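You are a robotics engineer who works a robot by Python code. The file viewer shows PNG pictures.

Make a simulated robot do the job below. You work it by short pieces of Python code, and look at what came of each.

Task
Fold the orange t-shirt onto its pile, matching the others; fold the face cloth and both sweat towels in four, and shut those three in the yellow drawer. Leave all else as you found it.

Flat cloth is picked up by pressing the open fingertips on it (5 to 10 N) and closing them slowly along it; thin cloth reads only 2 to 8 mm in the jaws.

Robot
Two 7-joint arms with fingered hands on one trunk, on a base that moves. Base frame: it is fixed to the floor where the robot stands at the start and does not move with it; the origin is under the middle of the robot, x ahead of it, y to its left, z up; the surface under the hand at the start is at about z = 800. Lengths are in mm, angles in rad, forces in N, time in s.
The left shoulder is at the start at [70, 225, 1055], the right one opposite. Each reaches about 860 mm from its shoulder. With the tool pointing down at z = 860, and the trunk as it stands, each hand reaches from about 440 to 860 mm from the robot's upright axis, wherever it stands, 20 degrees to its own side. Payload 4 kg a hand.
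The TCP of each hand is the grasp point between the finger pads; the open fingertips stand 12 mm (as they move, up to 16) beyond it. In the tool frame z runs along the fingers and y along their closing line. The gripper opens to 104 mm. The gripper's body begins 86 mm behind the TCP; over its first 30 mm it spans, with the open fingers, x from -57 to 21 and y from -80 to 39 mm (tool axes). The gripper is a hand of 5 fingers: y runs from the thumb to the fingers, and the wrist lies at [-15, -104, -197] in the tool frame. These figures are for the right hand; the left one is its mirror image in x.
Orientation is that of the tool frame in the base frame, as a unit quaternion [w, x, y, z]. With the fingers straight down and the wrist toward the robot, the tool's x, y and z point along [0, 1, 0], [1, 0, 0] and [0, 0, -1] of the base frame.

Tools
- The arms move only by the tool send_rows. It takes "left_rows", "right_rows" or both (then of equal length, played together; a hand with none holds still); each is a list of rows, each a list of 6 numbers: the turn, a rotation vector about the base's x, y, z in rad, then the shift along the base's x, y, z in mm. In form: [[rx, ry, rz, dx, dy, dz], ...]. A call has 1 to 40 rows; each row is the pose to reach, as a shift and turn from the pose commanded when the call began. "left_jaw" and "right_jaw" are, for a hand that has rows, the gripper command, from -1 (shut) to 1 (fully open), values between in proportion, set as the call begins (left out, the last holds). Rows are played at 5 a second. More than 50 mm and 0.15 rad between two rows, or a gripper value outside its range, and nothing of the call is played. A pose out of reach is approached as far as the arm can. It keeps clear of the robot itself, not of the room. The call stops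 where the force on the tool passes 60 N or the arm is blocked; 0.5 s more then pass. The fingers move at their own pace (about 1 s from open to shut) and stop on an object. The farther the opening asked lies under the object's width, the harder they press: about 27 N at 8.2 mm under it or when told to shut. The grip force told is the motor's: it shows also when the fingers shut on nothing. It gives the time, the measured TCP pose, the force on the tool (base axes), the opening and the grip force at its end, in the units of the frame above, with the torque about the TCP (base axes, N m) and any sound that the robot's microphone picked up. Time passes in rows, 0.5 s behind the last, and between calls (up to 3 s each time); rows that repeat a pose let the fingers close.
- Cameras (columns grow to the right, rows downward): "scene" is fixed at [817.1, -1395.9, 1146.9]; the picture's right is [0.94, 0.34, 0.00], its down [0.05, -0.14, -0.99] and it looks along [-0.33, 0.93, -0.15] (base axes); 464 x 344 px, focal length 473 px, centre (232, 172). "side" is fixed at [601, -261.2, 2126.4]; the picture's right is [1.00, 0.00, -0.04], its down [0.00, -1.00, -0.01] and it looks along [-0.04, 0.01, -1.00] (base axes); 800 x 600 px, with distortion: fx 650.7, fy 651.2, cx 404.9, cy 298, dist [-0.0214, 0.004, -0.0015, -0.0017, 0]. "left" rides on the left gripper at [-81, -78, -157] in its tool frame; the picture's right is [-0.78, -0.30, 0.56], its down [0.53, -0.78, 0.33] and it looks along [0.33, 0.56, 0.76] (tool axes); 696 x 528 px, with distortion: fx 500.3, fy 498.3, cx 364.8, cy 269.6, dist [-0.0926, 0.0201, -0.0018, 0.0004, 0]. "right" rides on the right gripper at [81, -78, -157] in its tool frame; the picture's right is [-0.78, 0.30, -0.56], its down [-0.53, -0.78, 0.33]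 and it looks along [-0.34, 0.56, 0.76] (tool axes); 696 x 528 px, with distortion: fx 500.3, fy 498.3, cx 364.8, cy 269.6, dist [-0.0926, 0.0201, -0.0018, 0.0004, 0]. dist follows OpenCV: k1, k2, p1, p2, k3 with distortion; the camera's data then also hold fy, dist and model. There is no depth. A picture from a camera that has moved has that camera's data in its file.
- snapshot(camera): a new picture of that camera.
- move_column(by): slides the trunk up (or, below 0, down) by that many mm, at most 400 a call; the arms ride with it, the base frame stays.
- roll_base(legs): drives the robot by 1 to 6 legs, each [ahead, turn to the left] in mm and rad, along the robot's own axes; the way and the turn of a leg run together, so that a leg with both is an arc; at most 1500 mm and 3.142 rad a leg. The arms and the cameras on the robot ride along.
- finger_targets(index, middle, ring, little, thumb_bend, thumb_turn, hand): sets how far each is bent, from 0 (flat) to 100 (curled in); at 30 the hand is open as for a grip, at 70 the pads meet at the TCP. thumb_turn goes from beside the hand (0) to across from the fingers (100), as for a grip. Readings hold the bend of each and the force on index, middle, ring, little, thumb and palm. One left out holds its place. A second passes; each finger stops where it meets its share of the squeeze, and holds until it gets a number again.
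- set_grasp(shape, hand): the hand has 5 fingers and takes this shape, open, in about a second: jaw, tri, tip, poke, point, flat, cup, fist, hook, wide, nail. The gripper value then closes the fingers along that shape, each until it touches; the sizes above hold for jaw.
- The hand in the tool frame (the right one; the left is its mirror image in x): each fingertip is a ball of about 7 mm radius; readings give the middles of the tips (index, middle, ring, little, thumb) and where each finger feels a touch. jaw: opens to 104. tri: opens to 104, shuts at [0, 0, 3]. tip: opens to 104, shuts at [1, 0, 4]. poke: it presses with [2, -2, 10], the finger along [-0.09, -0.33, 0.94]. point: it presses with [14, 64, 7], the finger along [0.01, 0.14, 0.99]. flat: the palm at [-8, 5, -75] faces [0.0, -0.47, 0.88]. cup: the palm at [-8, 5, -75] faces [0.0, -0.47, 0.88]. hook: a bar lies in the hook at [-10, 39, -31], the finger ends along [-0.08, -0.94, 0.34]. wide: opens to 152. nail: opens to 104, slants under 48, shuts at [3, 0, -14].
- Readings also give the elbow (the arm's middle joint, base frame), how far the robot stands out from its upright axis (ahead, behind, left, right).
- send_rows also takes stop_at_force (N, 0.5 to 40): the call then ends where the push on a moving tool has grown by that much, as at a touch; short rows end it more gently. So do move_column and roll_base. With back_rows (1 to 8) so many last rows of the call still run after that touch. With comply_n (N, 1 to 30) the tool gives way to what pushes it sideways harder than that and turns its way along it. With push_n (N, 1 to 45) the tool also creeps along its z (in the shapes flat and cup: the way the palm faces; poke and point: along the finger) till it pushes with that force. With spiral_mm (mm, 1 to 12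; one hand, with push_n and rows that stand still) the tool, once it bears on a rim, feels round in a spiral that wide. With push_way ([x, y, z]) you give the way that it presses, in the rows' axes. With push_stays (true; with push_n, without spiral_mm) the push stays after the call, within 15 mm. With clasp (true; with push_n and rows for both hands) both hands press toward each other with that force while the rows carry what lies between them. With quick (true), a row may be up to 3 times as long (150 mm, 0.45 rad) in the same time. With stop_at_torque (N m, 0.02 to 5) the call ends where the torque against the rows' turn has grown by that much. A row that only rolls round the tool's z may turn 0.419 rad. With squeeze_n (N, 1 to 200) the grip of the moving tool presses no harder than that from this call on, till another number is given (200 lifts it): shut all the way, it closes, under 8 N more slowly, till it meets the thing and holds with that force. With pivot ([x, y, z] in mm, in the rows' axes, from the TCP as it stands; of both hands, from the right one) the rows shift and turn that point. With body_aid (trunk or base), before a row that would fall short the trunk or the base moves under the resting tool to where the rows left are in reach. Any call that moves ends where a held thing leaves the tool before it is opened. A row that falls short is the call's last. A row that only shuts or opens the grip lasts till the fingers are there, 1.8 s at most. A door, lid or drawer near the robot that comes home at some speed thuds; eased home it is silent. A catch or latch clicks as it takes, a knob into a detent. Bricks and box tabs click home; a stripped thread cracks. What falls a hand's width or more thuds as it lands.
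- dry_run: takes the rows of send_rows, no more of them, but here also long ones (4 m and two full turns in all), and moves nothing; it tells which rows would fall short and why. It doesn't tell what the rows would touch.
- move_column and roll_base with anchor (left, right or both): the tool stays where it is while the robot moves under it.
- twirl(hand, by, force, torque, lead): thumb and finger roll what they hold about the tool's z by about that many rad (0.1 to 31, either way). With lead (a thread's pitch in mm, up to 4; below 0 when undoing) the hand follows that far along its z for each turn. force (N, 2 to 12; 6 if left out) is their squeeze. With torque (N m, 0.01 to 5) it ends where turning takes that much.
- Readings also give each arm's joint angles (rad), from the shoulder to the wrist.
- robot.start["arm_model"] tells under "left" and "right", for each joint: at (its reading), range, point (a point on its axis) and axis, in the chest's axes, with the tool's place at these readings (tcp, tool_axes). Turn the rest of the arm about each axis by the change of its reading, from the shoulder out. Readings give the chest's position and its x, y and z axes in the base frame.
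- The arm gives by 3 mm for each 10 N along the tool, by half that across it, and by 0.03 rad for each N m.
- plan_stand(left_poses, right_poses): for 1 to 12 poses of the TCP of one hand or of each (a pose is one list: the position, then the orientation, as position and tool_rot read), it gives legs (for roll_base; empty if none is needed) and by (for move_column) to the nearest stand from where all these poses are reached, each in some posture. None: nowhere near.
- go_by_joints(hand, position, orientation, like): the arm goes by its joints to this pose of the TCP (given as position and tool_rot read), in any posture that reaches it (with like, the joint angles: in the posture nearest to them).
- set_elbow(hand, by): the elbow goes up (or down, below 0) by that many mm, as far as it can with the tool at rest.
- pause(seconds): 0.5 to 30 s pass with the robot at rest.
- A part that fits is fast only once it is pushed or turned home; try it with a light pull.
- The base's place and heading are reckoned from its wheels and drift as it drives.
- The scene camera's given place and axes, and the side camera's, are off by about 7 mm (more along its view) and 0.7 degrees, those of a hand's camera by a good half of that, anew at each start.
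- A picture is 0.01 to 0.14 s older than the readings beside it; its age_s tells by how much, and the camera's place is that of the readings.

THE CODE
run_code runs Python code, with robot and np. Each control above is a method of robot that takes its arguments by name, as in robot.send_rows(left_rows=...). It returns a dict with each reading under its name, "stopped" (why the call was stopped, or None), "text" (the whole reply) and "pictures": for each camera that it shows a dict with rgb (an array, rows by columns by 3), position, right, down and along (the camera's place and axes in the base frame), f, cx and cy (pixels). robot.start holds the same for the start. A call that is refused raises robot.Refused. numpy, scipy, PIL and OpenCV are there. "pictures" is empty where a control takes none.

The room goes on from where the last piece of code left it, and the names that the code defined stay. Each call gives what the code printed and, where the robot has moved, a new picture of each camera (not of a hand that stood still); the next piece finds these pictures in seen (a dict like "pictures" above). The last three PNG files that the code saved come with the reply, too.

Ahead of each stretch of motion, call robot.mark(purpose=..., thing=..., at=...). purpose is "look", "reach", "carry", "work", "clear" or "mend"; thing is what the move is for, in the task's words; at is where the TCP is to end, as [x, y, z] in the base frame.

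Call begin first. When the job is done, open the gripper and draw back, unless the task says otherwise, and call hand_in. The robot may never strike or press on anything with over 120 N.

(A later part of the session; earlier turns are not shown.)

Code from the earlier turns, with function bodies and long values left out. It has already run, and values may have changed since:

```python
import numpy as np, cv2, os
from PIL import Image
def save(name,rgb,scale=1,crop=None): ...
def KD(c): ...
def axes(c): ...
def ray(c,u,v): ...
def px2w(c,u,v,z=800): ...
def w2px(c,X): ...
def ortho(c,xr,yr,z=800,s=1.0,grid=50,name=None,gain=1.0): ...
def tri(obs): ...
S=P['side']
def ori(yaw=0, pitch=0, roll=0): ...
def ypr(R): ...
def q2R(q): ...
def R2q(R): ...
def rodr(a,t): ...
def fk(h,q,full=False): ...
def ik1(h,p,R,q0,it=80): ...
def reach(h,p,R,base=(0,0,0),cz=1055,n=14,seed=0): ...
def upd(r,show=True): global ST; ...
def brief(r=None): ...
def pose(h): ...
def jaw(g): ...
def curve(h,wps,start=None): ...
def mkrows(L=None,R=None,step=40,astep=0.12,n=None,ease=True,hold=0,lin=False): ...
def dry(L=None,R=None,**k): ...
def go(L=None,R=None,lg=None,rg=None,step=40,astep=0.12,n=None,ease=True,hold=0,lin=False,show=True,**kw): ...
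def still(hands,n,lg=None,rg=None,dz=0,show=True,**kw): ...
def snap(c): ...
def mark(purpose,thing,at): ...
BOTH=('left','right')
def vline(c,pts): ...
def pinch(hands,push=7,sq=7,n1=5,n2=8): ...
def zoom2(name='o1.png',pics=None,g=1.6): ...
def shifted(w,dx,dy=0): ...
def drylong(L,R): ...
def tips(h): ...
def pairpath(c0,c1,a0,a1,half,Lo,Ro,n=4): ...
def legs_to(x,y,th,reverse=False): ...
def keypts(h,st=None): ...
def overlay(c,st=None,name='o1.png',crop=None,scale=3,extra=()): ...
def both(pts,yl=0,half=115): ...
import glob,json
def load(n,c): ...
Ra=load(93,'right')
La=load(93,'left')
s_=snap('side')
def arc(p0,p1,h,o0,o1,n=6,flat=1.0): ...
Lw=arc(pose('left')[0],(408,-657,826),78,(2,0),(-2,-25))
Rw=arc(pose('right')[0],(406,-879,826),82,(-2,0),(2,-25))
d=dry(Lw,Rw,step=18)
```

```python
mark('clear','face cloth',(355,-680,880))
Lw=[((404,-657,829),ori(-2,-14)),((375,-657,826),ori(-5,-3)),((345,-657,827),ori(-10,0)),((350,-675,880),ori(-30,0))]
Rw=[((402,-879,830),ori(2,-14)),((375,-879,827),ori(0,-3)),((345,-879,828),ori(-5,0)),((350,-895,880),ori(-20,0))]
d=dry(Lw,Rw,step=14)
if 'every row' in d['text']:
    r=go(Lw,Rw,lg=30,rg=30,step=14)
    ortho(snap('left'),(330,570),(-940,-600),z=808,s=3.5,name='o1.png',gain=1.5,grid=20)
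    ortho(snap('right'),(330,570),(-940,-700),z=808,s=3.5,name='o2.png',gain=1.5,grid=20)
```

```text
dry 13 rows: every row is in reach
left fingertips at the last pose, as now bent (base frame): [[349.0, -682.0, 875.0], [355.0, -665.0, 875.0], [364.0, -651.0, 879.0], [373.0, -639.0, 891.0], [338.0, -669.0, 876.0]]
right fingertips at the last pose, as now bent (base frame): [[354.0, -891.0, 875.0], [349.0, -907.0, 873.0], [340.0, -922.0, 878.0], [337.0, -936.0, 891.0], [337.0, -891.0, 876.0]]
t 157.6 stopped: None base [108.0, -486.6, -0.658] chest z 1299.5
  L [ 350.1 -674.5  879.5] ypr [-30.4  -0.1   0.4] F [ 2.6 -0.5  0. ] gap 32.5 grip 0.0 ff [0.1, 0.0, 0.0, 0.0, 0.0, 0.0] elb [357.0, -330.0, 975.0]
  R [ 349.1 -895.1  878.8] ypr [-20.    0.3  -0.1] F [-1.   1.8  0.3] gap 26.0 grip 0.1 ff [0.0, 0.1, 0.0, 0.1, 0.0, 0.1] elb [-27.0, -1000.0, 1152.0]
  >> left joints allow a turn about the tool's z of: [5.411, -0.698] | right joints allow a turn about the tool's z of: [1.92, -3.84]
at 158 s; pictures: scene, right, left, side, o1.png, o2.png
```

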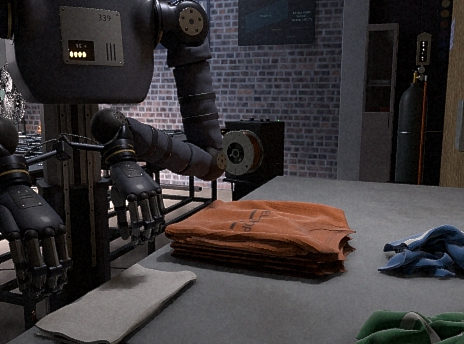

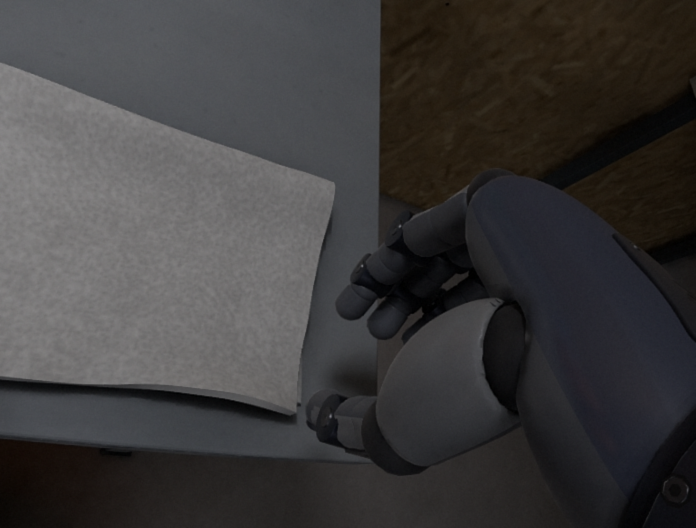

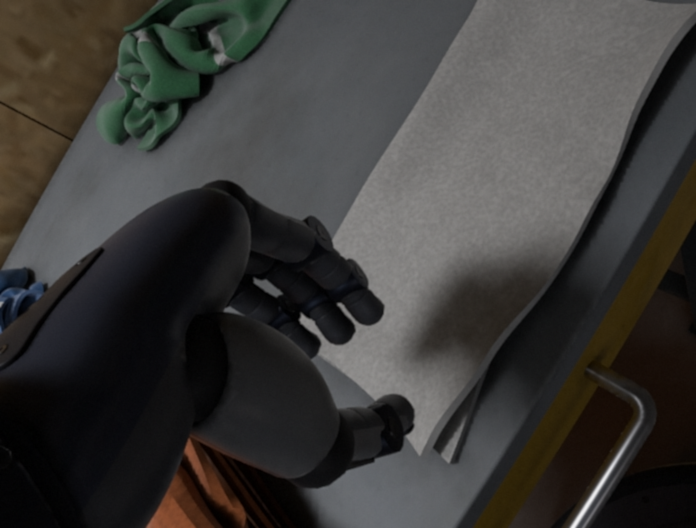

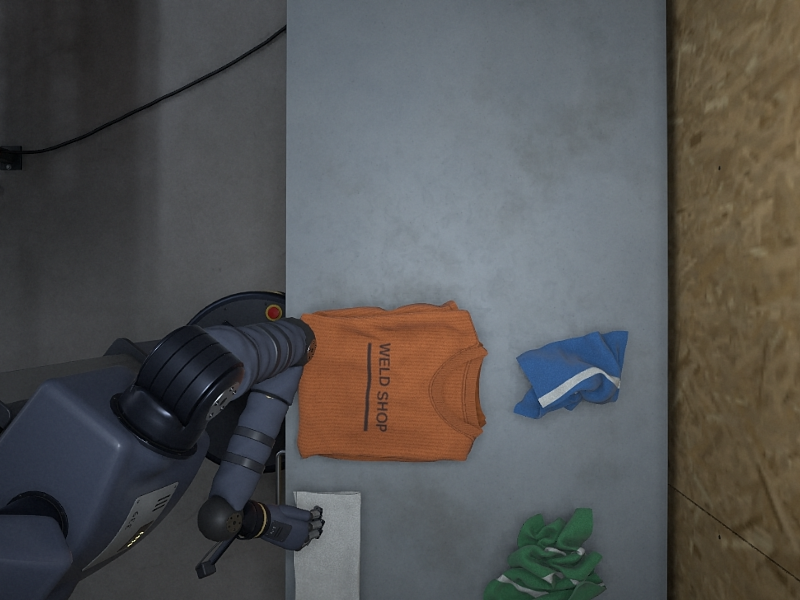

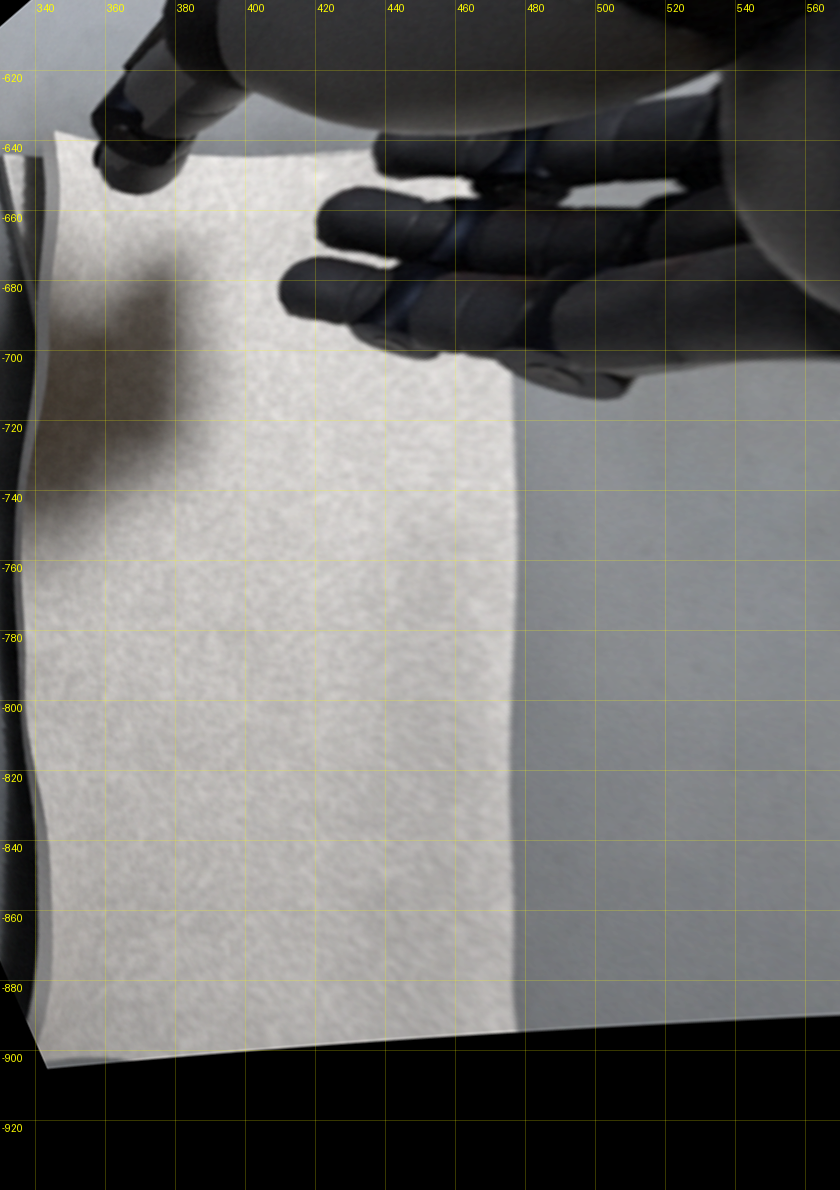

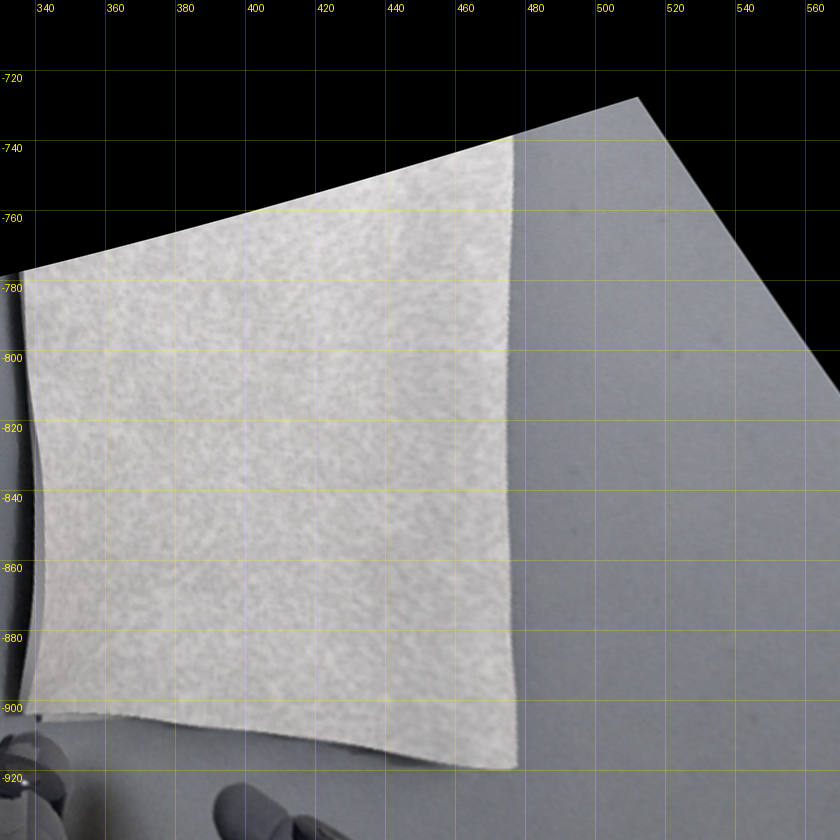

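```python
mark('reach','face cloth',(455,-899,815))
Lw=[((440,-790,895),ori(-70)),((457,-898,858),ori(-90,4)),((456,-899,823),ori(-90,4))]
Rw=[((345,-893,895),ori(50)),((354,-886,858),ori(88,-4)),((354,-885,823),ori(88,-4))]
Lf=arc((456,-899,815),(456,-690,834),80,(-90,4),(-90,-12));Rf=arc((354,-885,815),(354,-680,834),80,(88,-4),(88,15))
drylong(Lw+Lf,Rw+Rf)
d=dry(Lw,Rw,astep=0.14)
```

```text
every row is in reach
dry 18 rows: every row is in reach
left fingertips at the last pose, as now bent (base frame): [[451.0, -921.0, 818.0], [467.0, -921.0, 817.0], [483.0, -921.0, 821.0], [498.0, -925.0, 832.0], [456.0, -876.0, 821.0]]
right fingertips at the last pose, as now bent (base frame): [[349.0, -863.0, 820.0], [366.0, -863.0, 820.0], [382.0, -864.0, 824.0], [397.0, -864.0, 838.0], [353.0, -908.0, 817.0]]
at 158 s; pictures: scene, side
```

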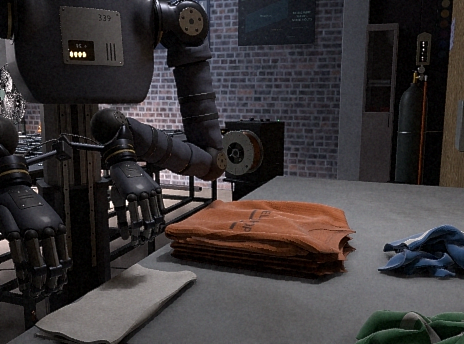

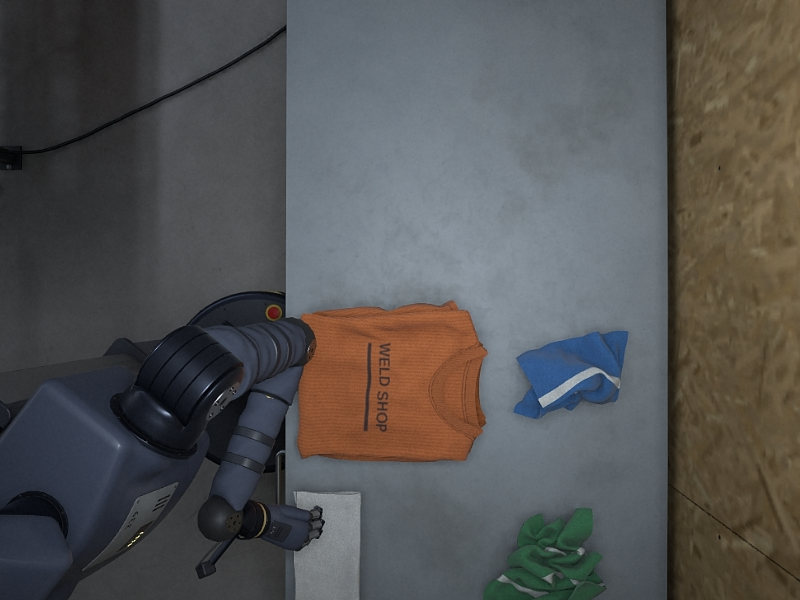

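```python
Lw=[((440,-790,895),ori(-70)),((453,-898,858),ori(-90,4)),((452,-898,823),ori(-90,4))]
Rw=[((345,-893,895),ori(50)),((352,-887,858),ori(88,-4)),((352,-886,823),ori(88,-4))]
r=go(Lw,Rw,lg=36,rg=36,astep=0.14)
if r['stopped'] is None:
    r=pinch(BOTH,n1=6,n2=8)
    print(tips('left'));print(tips('right'))
    zoom2('o1.png',{h:snap(h) for h in BOTH},g=2.2)
```

```text
t 161.7 stopped: None base [108.1, -486.6, -0.66] chest z 1299.2
  L [ 451.6 -898.4  822.4] ypr [-89.6   4.1  -0.4] F [ 1.7 -1.8 -0.1] gap 37.5 grip 0.0 ff [0.0, 0.0, 0.0, 0.1, 0.0, 0.1] elb [465.0, -498.0, 1052.0]
  R [ 352.5 -885.8  822.2] ypr [88.1 -4.2 -0.2] F [-1.   5.1  5.8] gap 32.5 grip 0.1 ff [0.0, 0.0, 0.0, 0.0, 0.1, 0.1] elb [89.0, -1000.0, 1158.0]
  >> left joints allow a turn about the tool's z of: [1.047, -0.873] | right joints allow a turn about the tool's z of: [1.047, -1.222]
t 165.6 stopped: None base [108.0, -486.6, -0.658] chest z 1299.2
  L [ 450.6 -897.1  814. ] ypr [-89.4   4.2  -0.4] F [2.2 0.2 7.9] gap 2.2 grip 6.8 ff [0.0, 0.1, 0.1, 0.0, 0.0, 0.0] elb [462.0, -499.0, 1051.0]
  R [ 352.1 -884.7  818.9] ypr [87.9 -4.  -0.3] F [-0.9  5.3  7.6] gap 0.0 grip 7.1 ff [0.0, 0.0, 0.1, 0.1, 0.0, 0.1] elb [90.0, -999.0, 1155.0]
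  >> left joints allow a turn about the tool's z of: [0.873, -0.698] | right joints allow a turn about the tool's z of: [1.047, -1.222]
[[ 445.  -895.5  811.5]
 [ 461.  -898.4  810. ]
 [ 477.9 -897.1  813.6]
 [ 492.9 -899.5  825.5]
 [ 449.9 -876.2  813.1]]
[[ 346.3 -880.6  815.3]
 [ 362.9 -880.7  815.1]
 [ 380.1 -884.5  818.3]
 [ 394.3 -884.6  830.7]
 [ 352.1 -897.2  813.3]]
at 166 s; pictures: scene, right, left, side, o1.png
```

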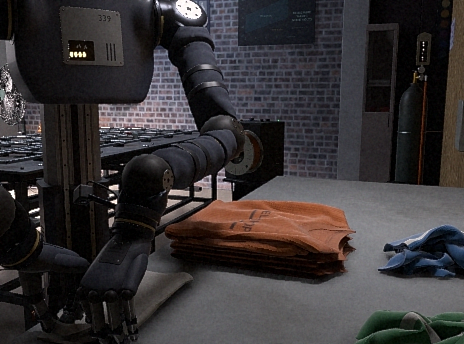

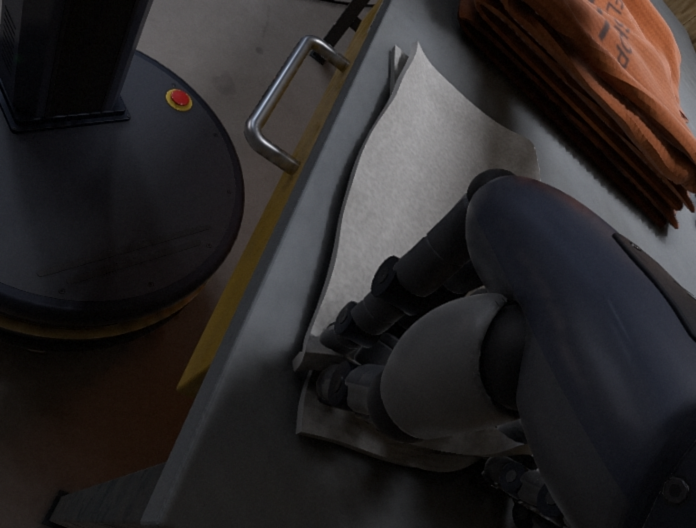

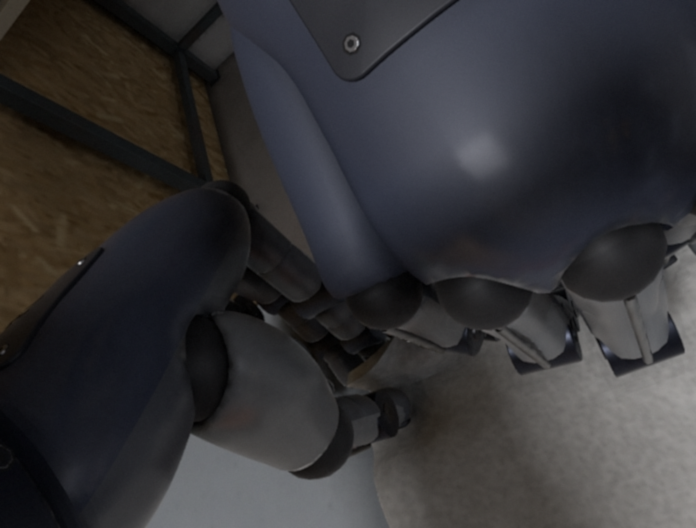

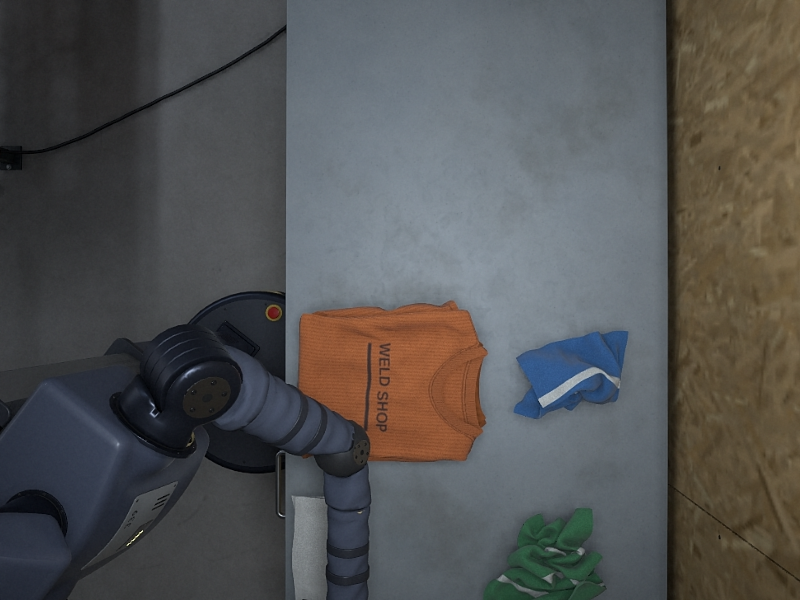

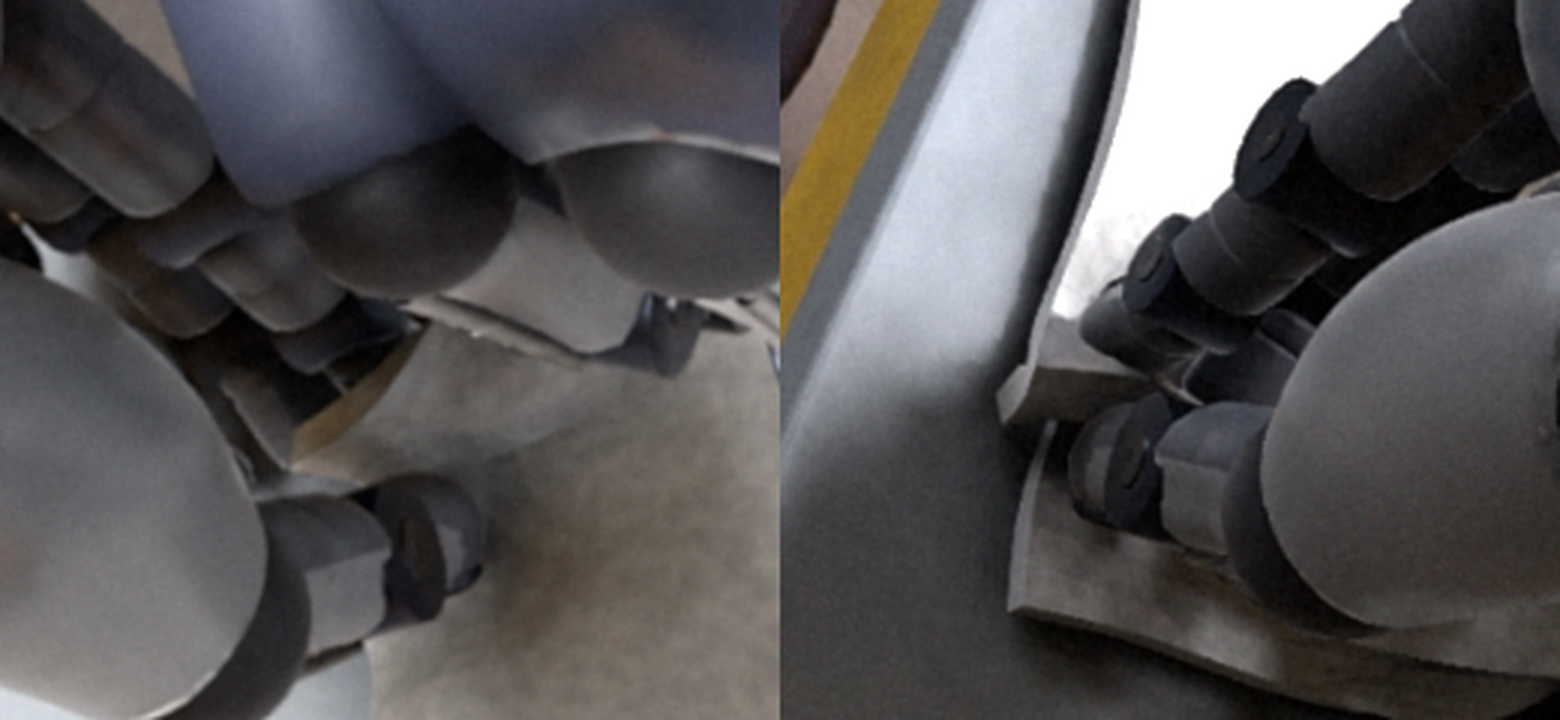

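```python
Rc=seen['right'];RH1=Rc
print(px2w(Rc,297,433,805),px2w(Rc,360,452,805),px2w(Rc,417,43,810),px2w(Rc,395,47,805),px2w(Rc,520,140,812))
e=px2w(Rc,340,446,805);print(e)
mark('mend','face cloth',(352,e[1]+20,813))
go(None,[(352,-887,828),((352,e[1]+20,824),ori(88,-6))],rg=42,n=4,show=False)
r=pinch(('right',),push=11,n1=7,n2=8)
print(tips('right'))
zoom2('o1.png',{h:snap(h) for h in BOTH},g=2.2)
```

```text
[ 341.  -915.7  805. ] [ 369.  -912.1  805. ] [ 334.6 -643.7  810. ] [ 322.7 -658.5  805. ] [ 437.1 -653.5  812. ]
[ 359.7 -913.3  805. ]
t 171.1 stopped: None base [108.0, -486.6, -0.658] chest z 1299.1
  L [ 450.7 -897.3  814. ] ypr [-89.4   4.1  -0.3] F [ 0.6 -0.6  8.2] gap 2.5 grip 7.2 ff [0.0, 0.0, 0.1, 0.0, 0.1, 0.0] elb [462.0, -499.0, 1051.0]
  R [ 353.1 -891.1  816.3] ypr [88.2 -6.2 -0.2] F [-1.7  6.5 11.2] gap 1.8 grip 7.2 ff [0.1, 0.1, 0.0, 0.0, 0.0, 0.1] elb [93.0, -995.0, 1149.0]
  >> right joints allow a turn about the tool's z of: [1.047, -1.396]
[[ 347.6 -882.1  813.1]
 [ 363.9 -880.6  813.5]
 [ 381.2 -886.8  816.2]
 [ 396.4 -889.2  829.1]
 [ 353.  -900.8  810.9]]
at 172 s; pictures: scene, right, side, o1.png
```

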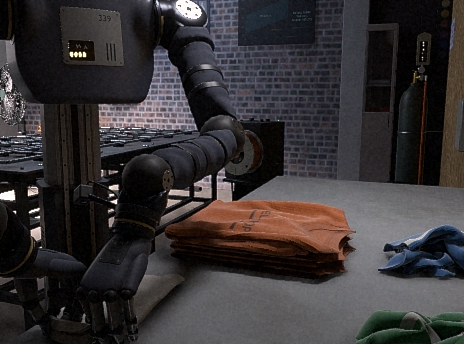

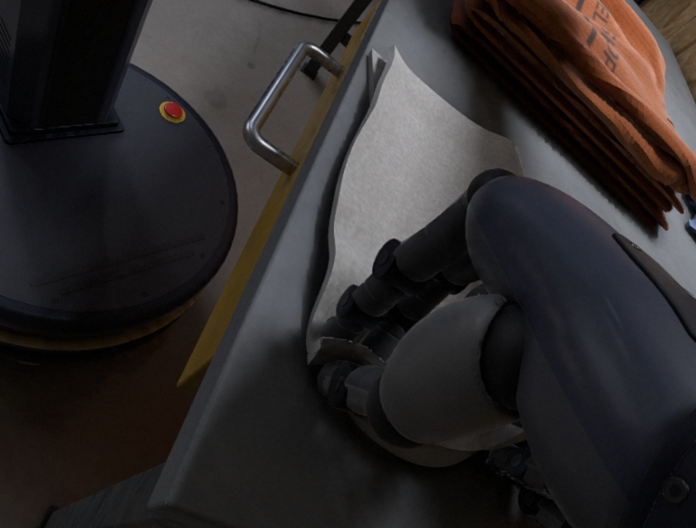

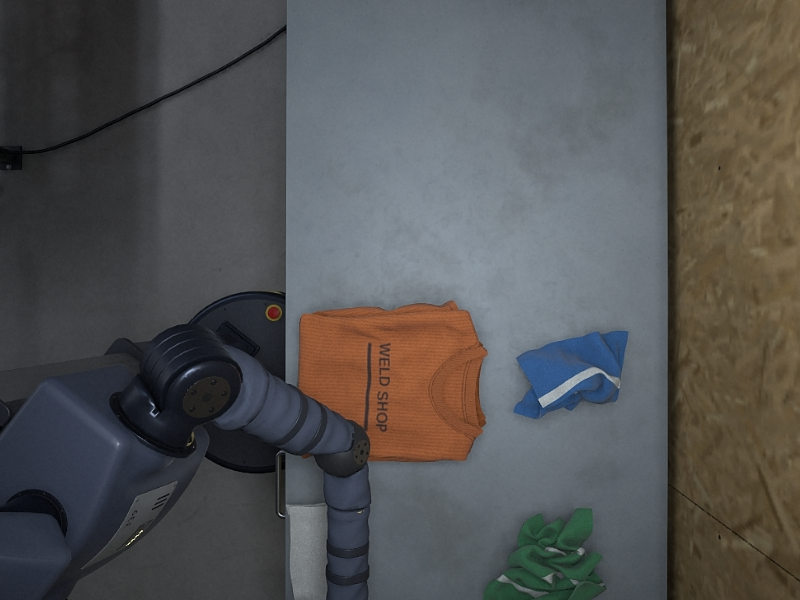

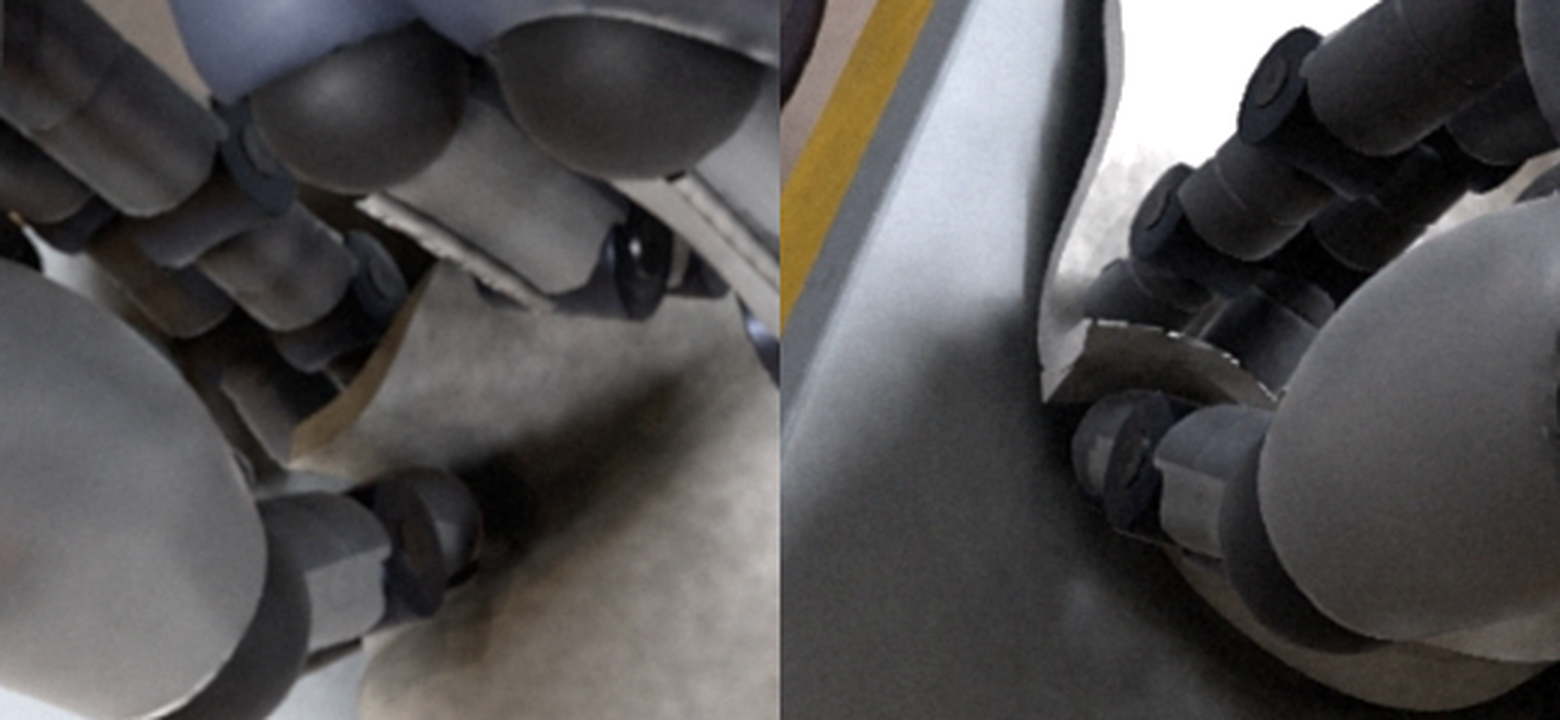

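```python
Rc=seen['right']
a=px2w(Rc,395,45,812);b=px2w(Rc,372,50,805);c=px2w(Rc,512,142,812);print(a,b,c, px2w(seen['side'],288,504,808),px2w(seen['side'],325,503,808))
mark('work','face cloth',(440,-710,834))
Lf=arc(pose('left')[0],(442,-712,834),72,(-89.5,4),(-92,-12));Rf=arc(pose('right')[0],(343,-712,834),70,(88,-6),(86,15))
d=dry(Lf,Rf,step=16)
if 'every row' in d['text']:
    r=go(Lf,Rf,step=16)
    ortho(snap('side'),(280,520),(-860,-600),z=812,s=3.5,name='o1.png',gain=1.5,grid=20)
    save('o2.png',np.clip(snap('scene')['rgb']*2.2,0,255),5,(20,220,240,344))
```

```text
[ 322.2 -663.2  812. ] [ 311.1 -675.6  805. ] [ 436.1 -656.4  812. ] [ 316.4 -665.7  808. ] [ 392.2 -662.6  808. ]
dry 19 rows: every row is in reach
left fingertips at the last pose, as now bent (base frame): [[437.0, -713.0, 827.0], [453.0, -714.0, 827.0], [470.0, -713.0, 830.0], [485.0, -713.0, 843.0], [444.0, -694.0, 823.0]]
right fingertips at the last pose, as now bent (base frame): [[335.0, -708.0, 823.0], [354.0, -706.0, 823.0], [370.0, -713.0, 828.0], [385.0, -710.0, 840.0], [341.0, -725.0, 830.0]]
t 176.0 stopped: None base [108.0, -486.6, -0.66] chest z 1300.2
  L [ 442.1 -712.6  831.4] ypr [-92.1 -12.3  -0.1] F [-2.9 -4.4  2.3] gap 2.2 grip 6.8 ff [0.0, 0.0, 0.0, 0.0, 0.0, 0.0] elb [477.0, -261.0, 1036.0]
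  R [ 342.  -714.4  829.8] ypr [85.9 15.   0.3] F [-0.6  3.4  4.6] gap 0.5 grip 7.0 ff [0.0, 0.0, 0.1, 0.0, 0.1, 0.1] elb [153.0, -976.0, 1155.0]
  >> left joints allow a turn about the tool's z of: [2.967, -1.396] | right joints allow a turn about the tool's z of: [3.142, -1.222]
at 176 s; pictures: scene, right, left, side, o1.png, o2.png
```

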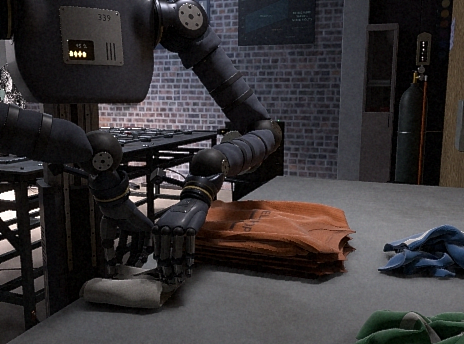

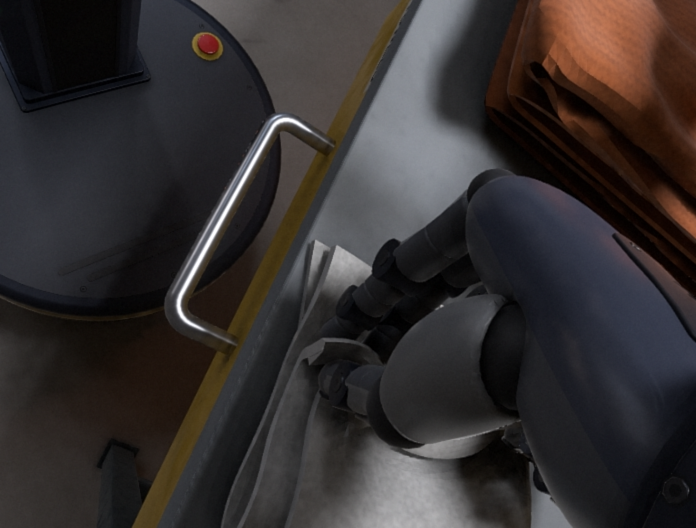

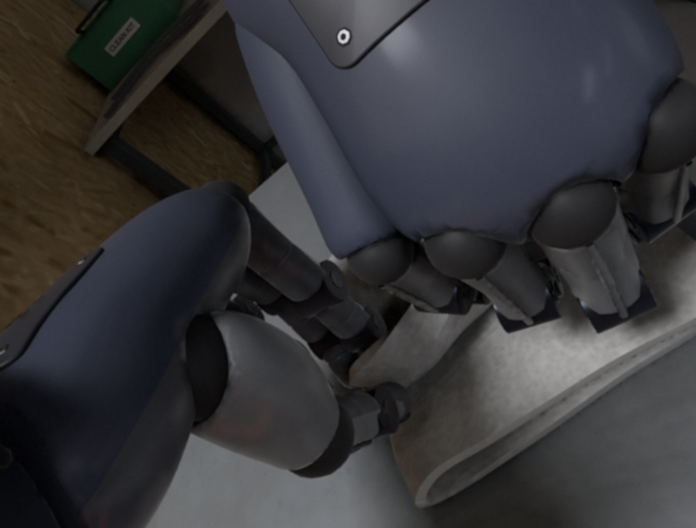

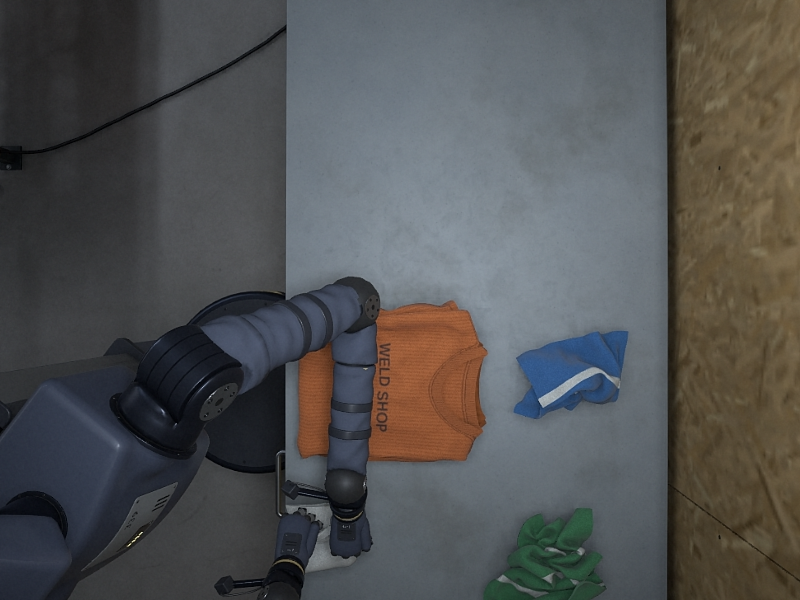

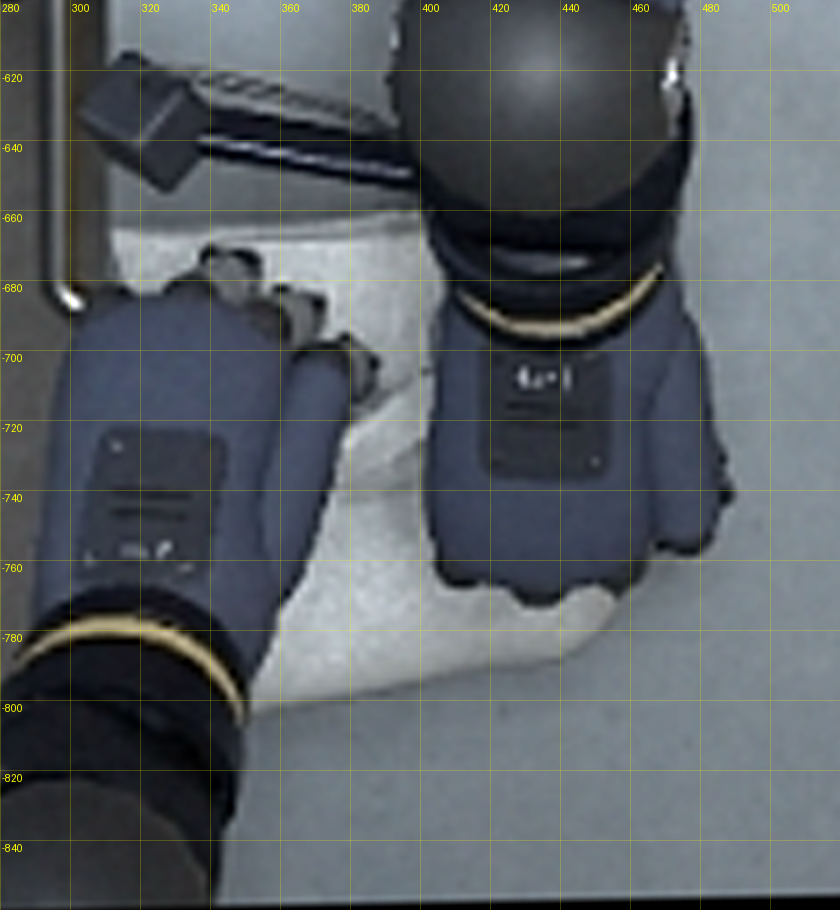

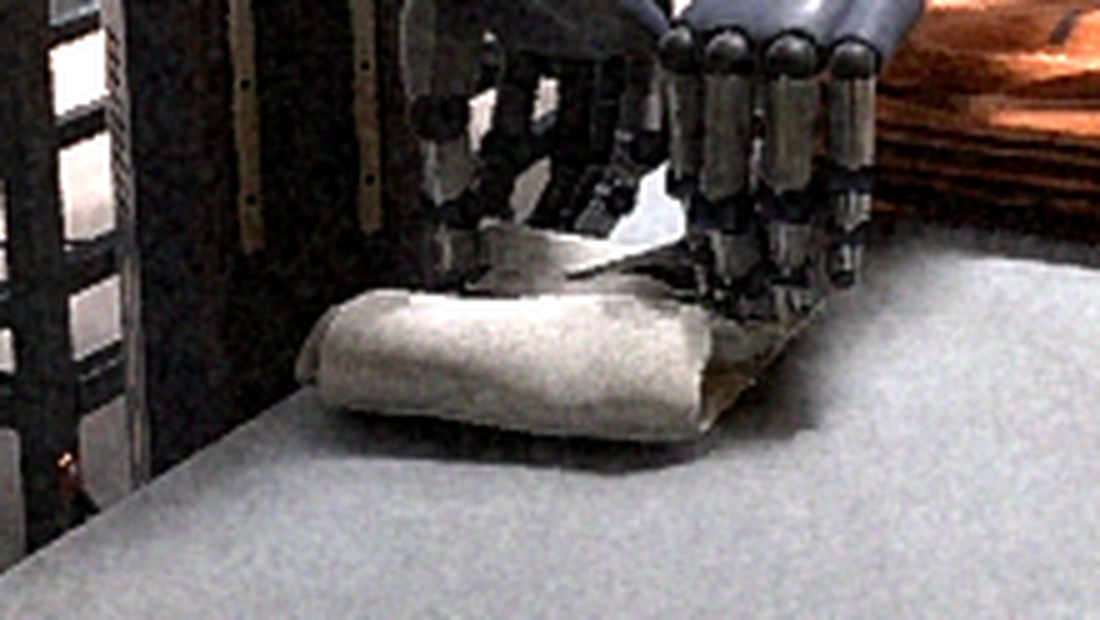

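```python
go([(437,-709,833)],[(337,-698,834)],n=3,show=False)
mark('clear','face cloth',(470,-680,900))
Lw=[((437,-705,840),ori(-92,-6)),((437,-670,843),ori(-92,0)),((470,-675,900),ori(-80,0))]
Rw=[((337,-694,840),ori(86,6)),((337,-660,843),ori(86,0)),((335,-690,900),ori(75,0))]
d=dry(Lw,Rw,step=14)
if 'every row' in d['text']:
    r=go(Lw,Rw,lg=34,rg=34,step=14)
    save('o2.png',np.clip(snap('scene')['rgb']*2.2,0,255),5,(20,220,240,344))
```

```text
dry 11 rows: every row is in reach
left fingertips at the last pose, as now bent (base frame): [[464.0, -676.0, 896.0], [481.0, -675.0, 895.0], [497.0, -670.0, 899.0], [512.0, -670.0, 911.0], [466.0, -657.0, 896.0]]
right fingertips at the last pose, as now bent (base frame): [[329.0, -682.0, 896.0], [347.0, -685.0, 896.0], [362.0, -694.0, 899.0], [377.0, -697.0, 912.0], [332.0, -699.0, 897.0]]
t 179.8 stopped: None base [108.0, -486.6, -0.658] chest z 1300.6
  L [ 470.  -674.8  899.8] ypr [-80.1   0.1  -0.1] F [-0.7 -2.3  0. ] gap 35.0 grip 0.1 ff [0.1, 0.0, 0.0, 0.0, 0.1, 0.1] elb [496.0, -264.0, 1049.0]
  R [ 335.2 -690.2  900.4] ypr [74.9  0.2 -0.1] F [-2.2  5.5  1.4] gap 33.2 grip 0.1 ff [0.0, 0.0, 0.1, 0.0, 0.1, 0.1] elb [103.0, -1002.0, 1170.0]
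  >> left joints allow a turn about the tool's z of: [3.84, -1.745] | right joints allow a turn about the tool's z of: [2.793, -1.92]
at 180 s; pictures: scene, right, left, side, o2.png
```

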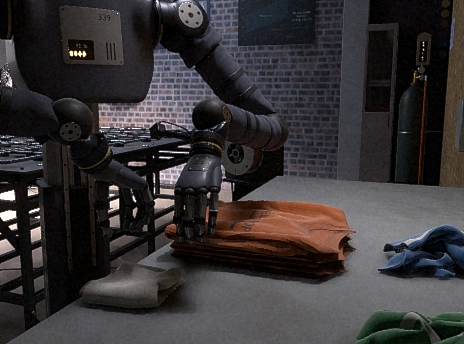

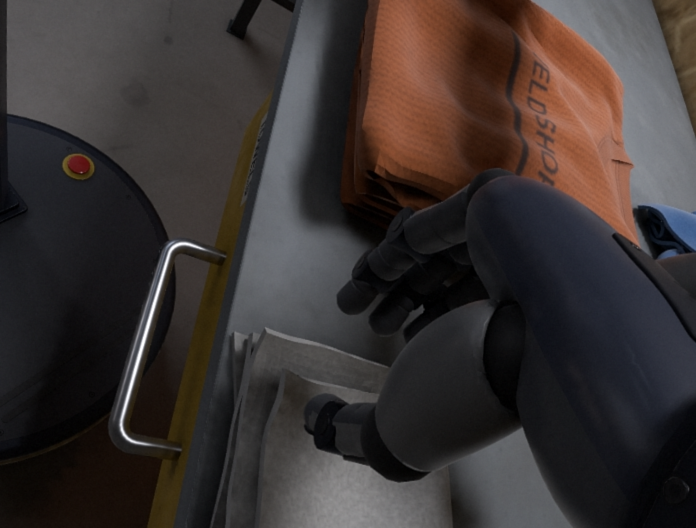

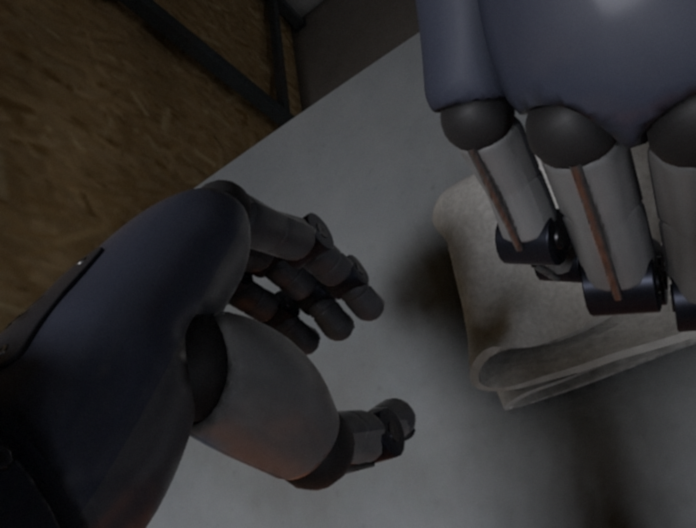

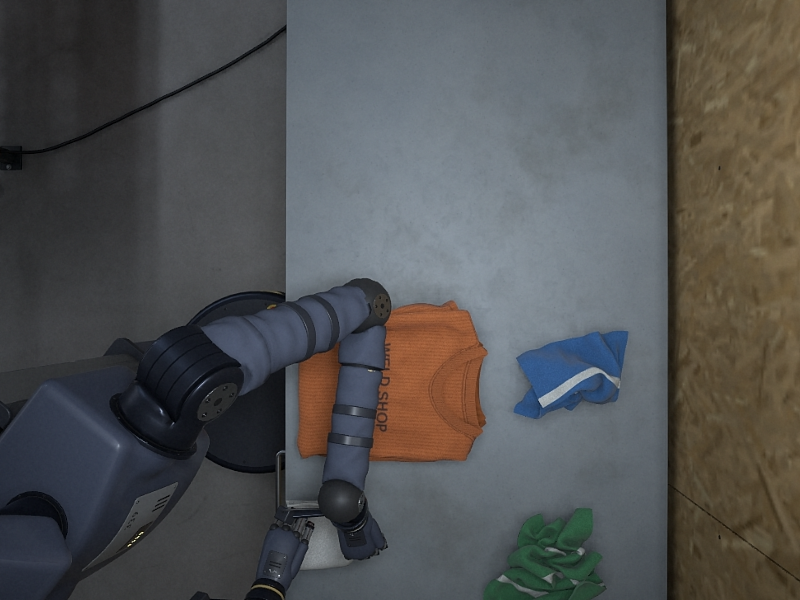

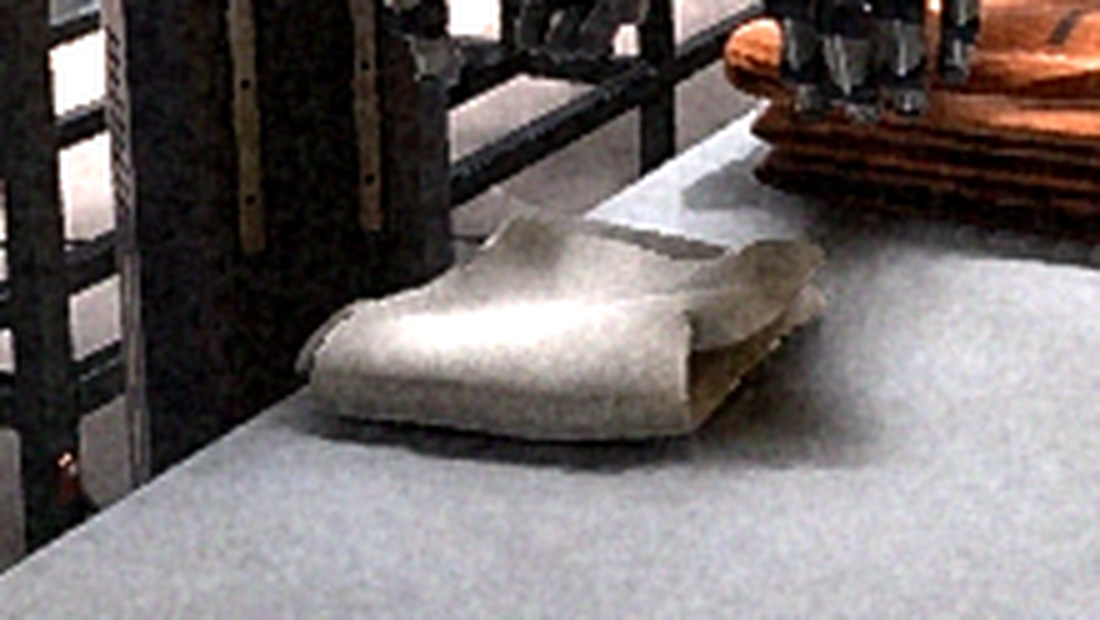

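```python
RH3=seen['right']
ids=sorted(int(os.path.basename(f)[:3]) for f in glob.glob('pics/*_right.json'));print(ids[-10:])
RH2=load(ids[-2],'right');print(RH2['position'],RH3['position'],RH1['position'])
for nm,o in dict(cornerR=[(RH3,119,437),(RH2,176,316),(RH1,251,138)],cornerL=[(RH3,172,246),(RH2,276,122),(RH1,311,41)],baseR=[(RH3,179,452),(RH2,236,342),(RH1,296,167)],baseL=[(RH3,224,258),(RH2,333,146),(RH1,348,65)]).items():
    print(nm,tri(o))
ortho(S,(690,1000),(-870,-640),z=820,s=4.5,name='o1.png',gain=1.8,grid=20)
for i in ids[-12:]:
    c=load(i,'right');print(i,c['position'])
```

```text
[141, 145, 146, 149, 154, 155, 160, 161, 166, 171]
[ 257.9 -743.5 1002.8] [ 235.2 -744.3 1058.3] [ 265.9 -971.   970.5]
cornerR (array([ 281.1, -717.8,  717.4]), [array([-1.1,  2.3]), array([ 0.2, -2.8]), array([1.2, 0.7])])
cornerL (array([ 279.6, -586.1,  721.2]), [array([-1.8,  1.9]), array([ 3. , -1.6]), array([-0.5, -0.1])])
baseR (array([ 317.2, -718.8,  720.4]), [array([-1.8, -1.3]), array([-0.2,  1.2]), array([1.5, 0.6])])
baseL (array([ 317.4, -580.5,  722.2]), [array([-1.3, -0.1]), array([0.9, 0.2]), array([0.4, 0.1])])
136 [ 548.3 -793.3  974.5]
140 [ 264.8 -804.3  932.9]
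141 [ 264.8 -804.3  932.9]
145 [ 303.3 -792.6 1037. ]
146 [ 303.3 -792.6 1037. ]
149 [ 303.3 -792.6 1037. ]
154 [ 265.9 -971.   970.5]
155 [ 265.9 -971.   970.5]
160 [ 267.2 -983.6  964.7]
161 [ 267.2 -983.5  964.7]
166 [ 257.9 -743.5 1002.8]
171 [ 235.2 -744.3 1058.3]
at 180 s; pictures: o1.png
```

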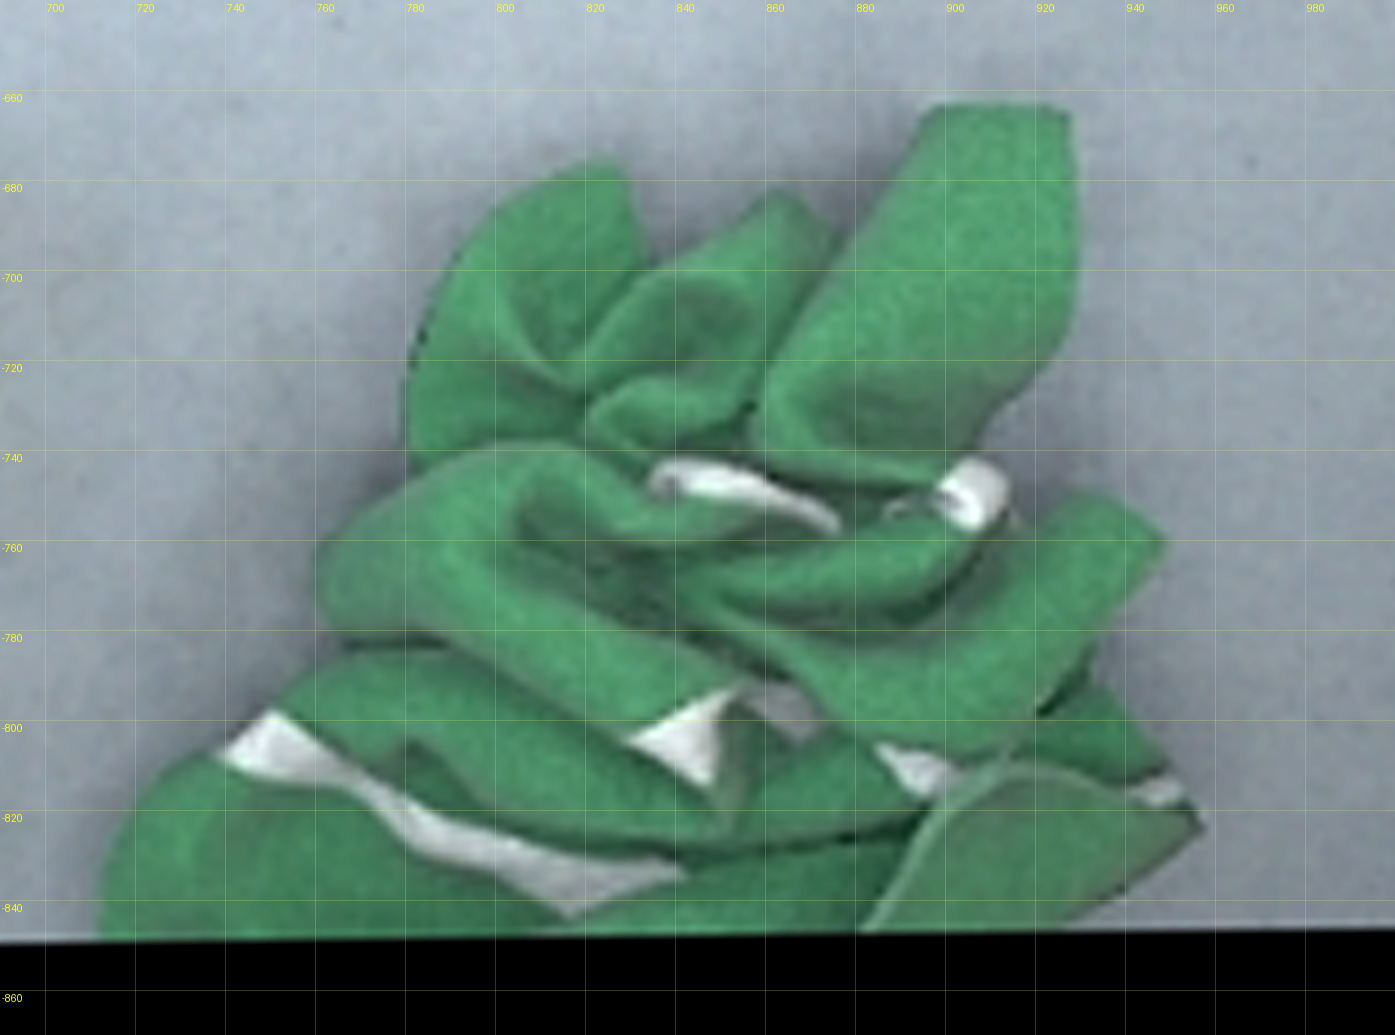

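```python
def around(c,X,r=130,scale=3,g=2.0):
    u,v=w2px(c,X)[0]; H,W=c['rgb'].shape[:2]
    pad=np.pad(c['rgb'],((400,400),(400,400),(0,0)))
    u=int(u)+400;v=int(v)+400
    a=pad[v-r:v+r,u-r:u+r]
    return np.array(Image.fromarray(np.clip(a*g,0,255).astype(np.uint8)).resize((2*r*scale,2*r*scale),Image.LANCZOS))
G=(850,-820,825)
cands=[]
for f in sorted(glob.glob('pics/*_right.json')+glob.glob('pics/*_left.json')):
    n=int(os.path.basename(f)[:3]);cam=f.split('_')[1][:-5];c=load(n,cam);u,v=w2px(c,G)[0]
    if 0<u<696 and -40<v<300 and np.linalg.norm(c['position']-G)<800: cands.append((n,cam));print(n,cam,c['position'],round(u),round(v))
```

```text
109 right [ 268.  -417.4  969.2] 420 193
115 right [ 224.8 -440.5 1047.8] 479 130
122 right [ 499.4 -511.3 1072.7] 565 224
128 right [ 545.5 -802.4 1007.2] 335 -18
129 right [ 545.5 -802.4 1007.2] 335 -18
134 right [ 548.3 -793.3  974.5] 397 -28
136 right [ 548.3 -793.3  974.5] 397 -28
139 left [ 270.5 -731.9  932.4] 461 -19
140 right [ 264.8 -804.3  932.9] 347 53
141 left [ 270.5 -731.9  932.4] 461 -19
141 right [ 264.8 -804.3  932.9] 347 53
144 left [ 241.8 -704.4 1036.7] 179 33
146 left [ 241.8 -704.4 1036.7] 179 33
149 left [ 241.8 -704.4 1036.7] 179 33
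at 180 s; pictures: none, as the robot has not moved
```

```python
save('o1.png',np.hstack([around(load(115,'right'),G,80,5),around(load(122,'right'),G,100,4)]))
save('o2.png',np.hstack([around(load(140,'right'),G,100,4,2.6),around(load(144,'left'),G,100,4,2.6)]))
save('o3.png',np.hstack([around(Ra,G,80,5,2.2),around(La,G,80,5,2.0)]))
```

```text
at 180 s; pictures: o1.png, o2.png, o3.png
```

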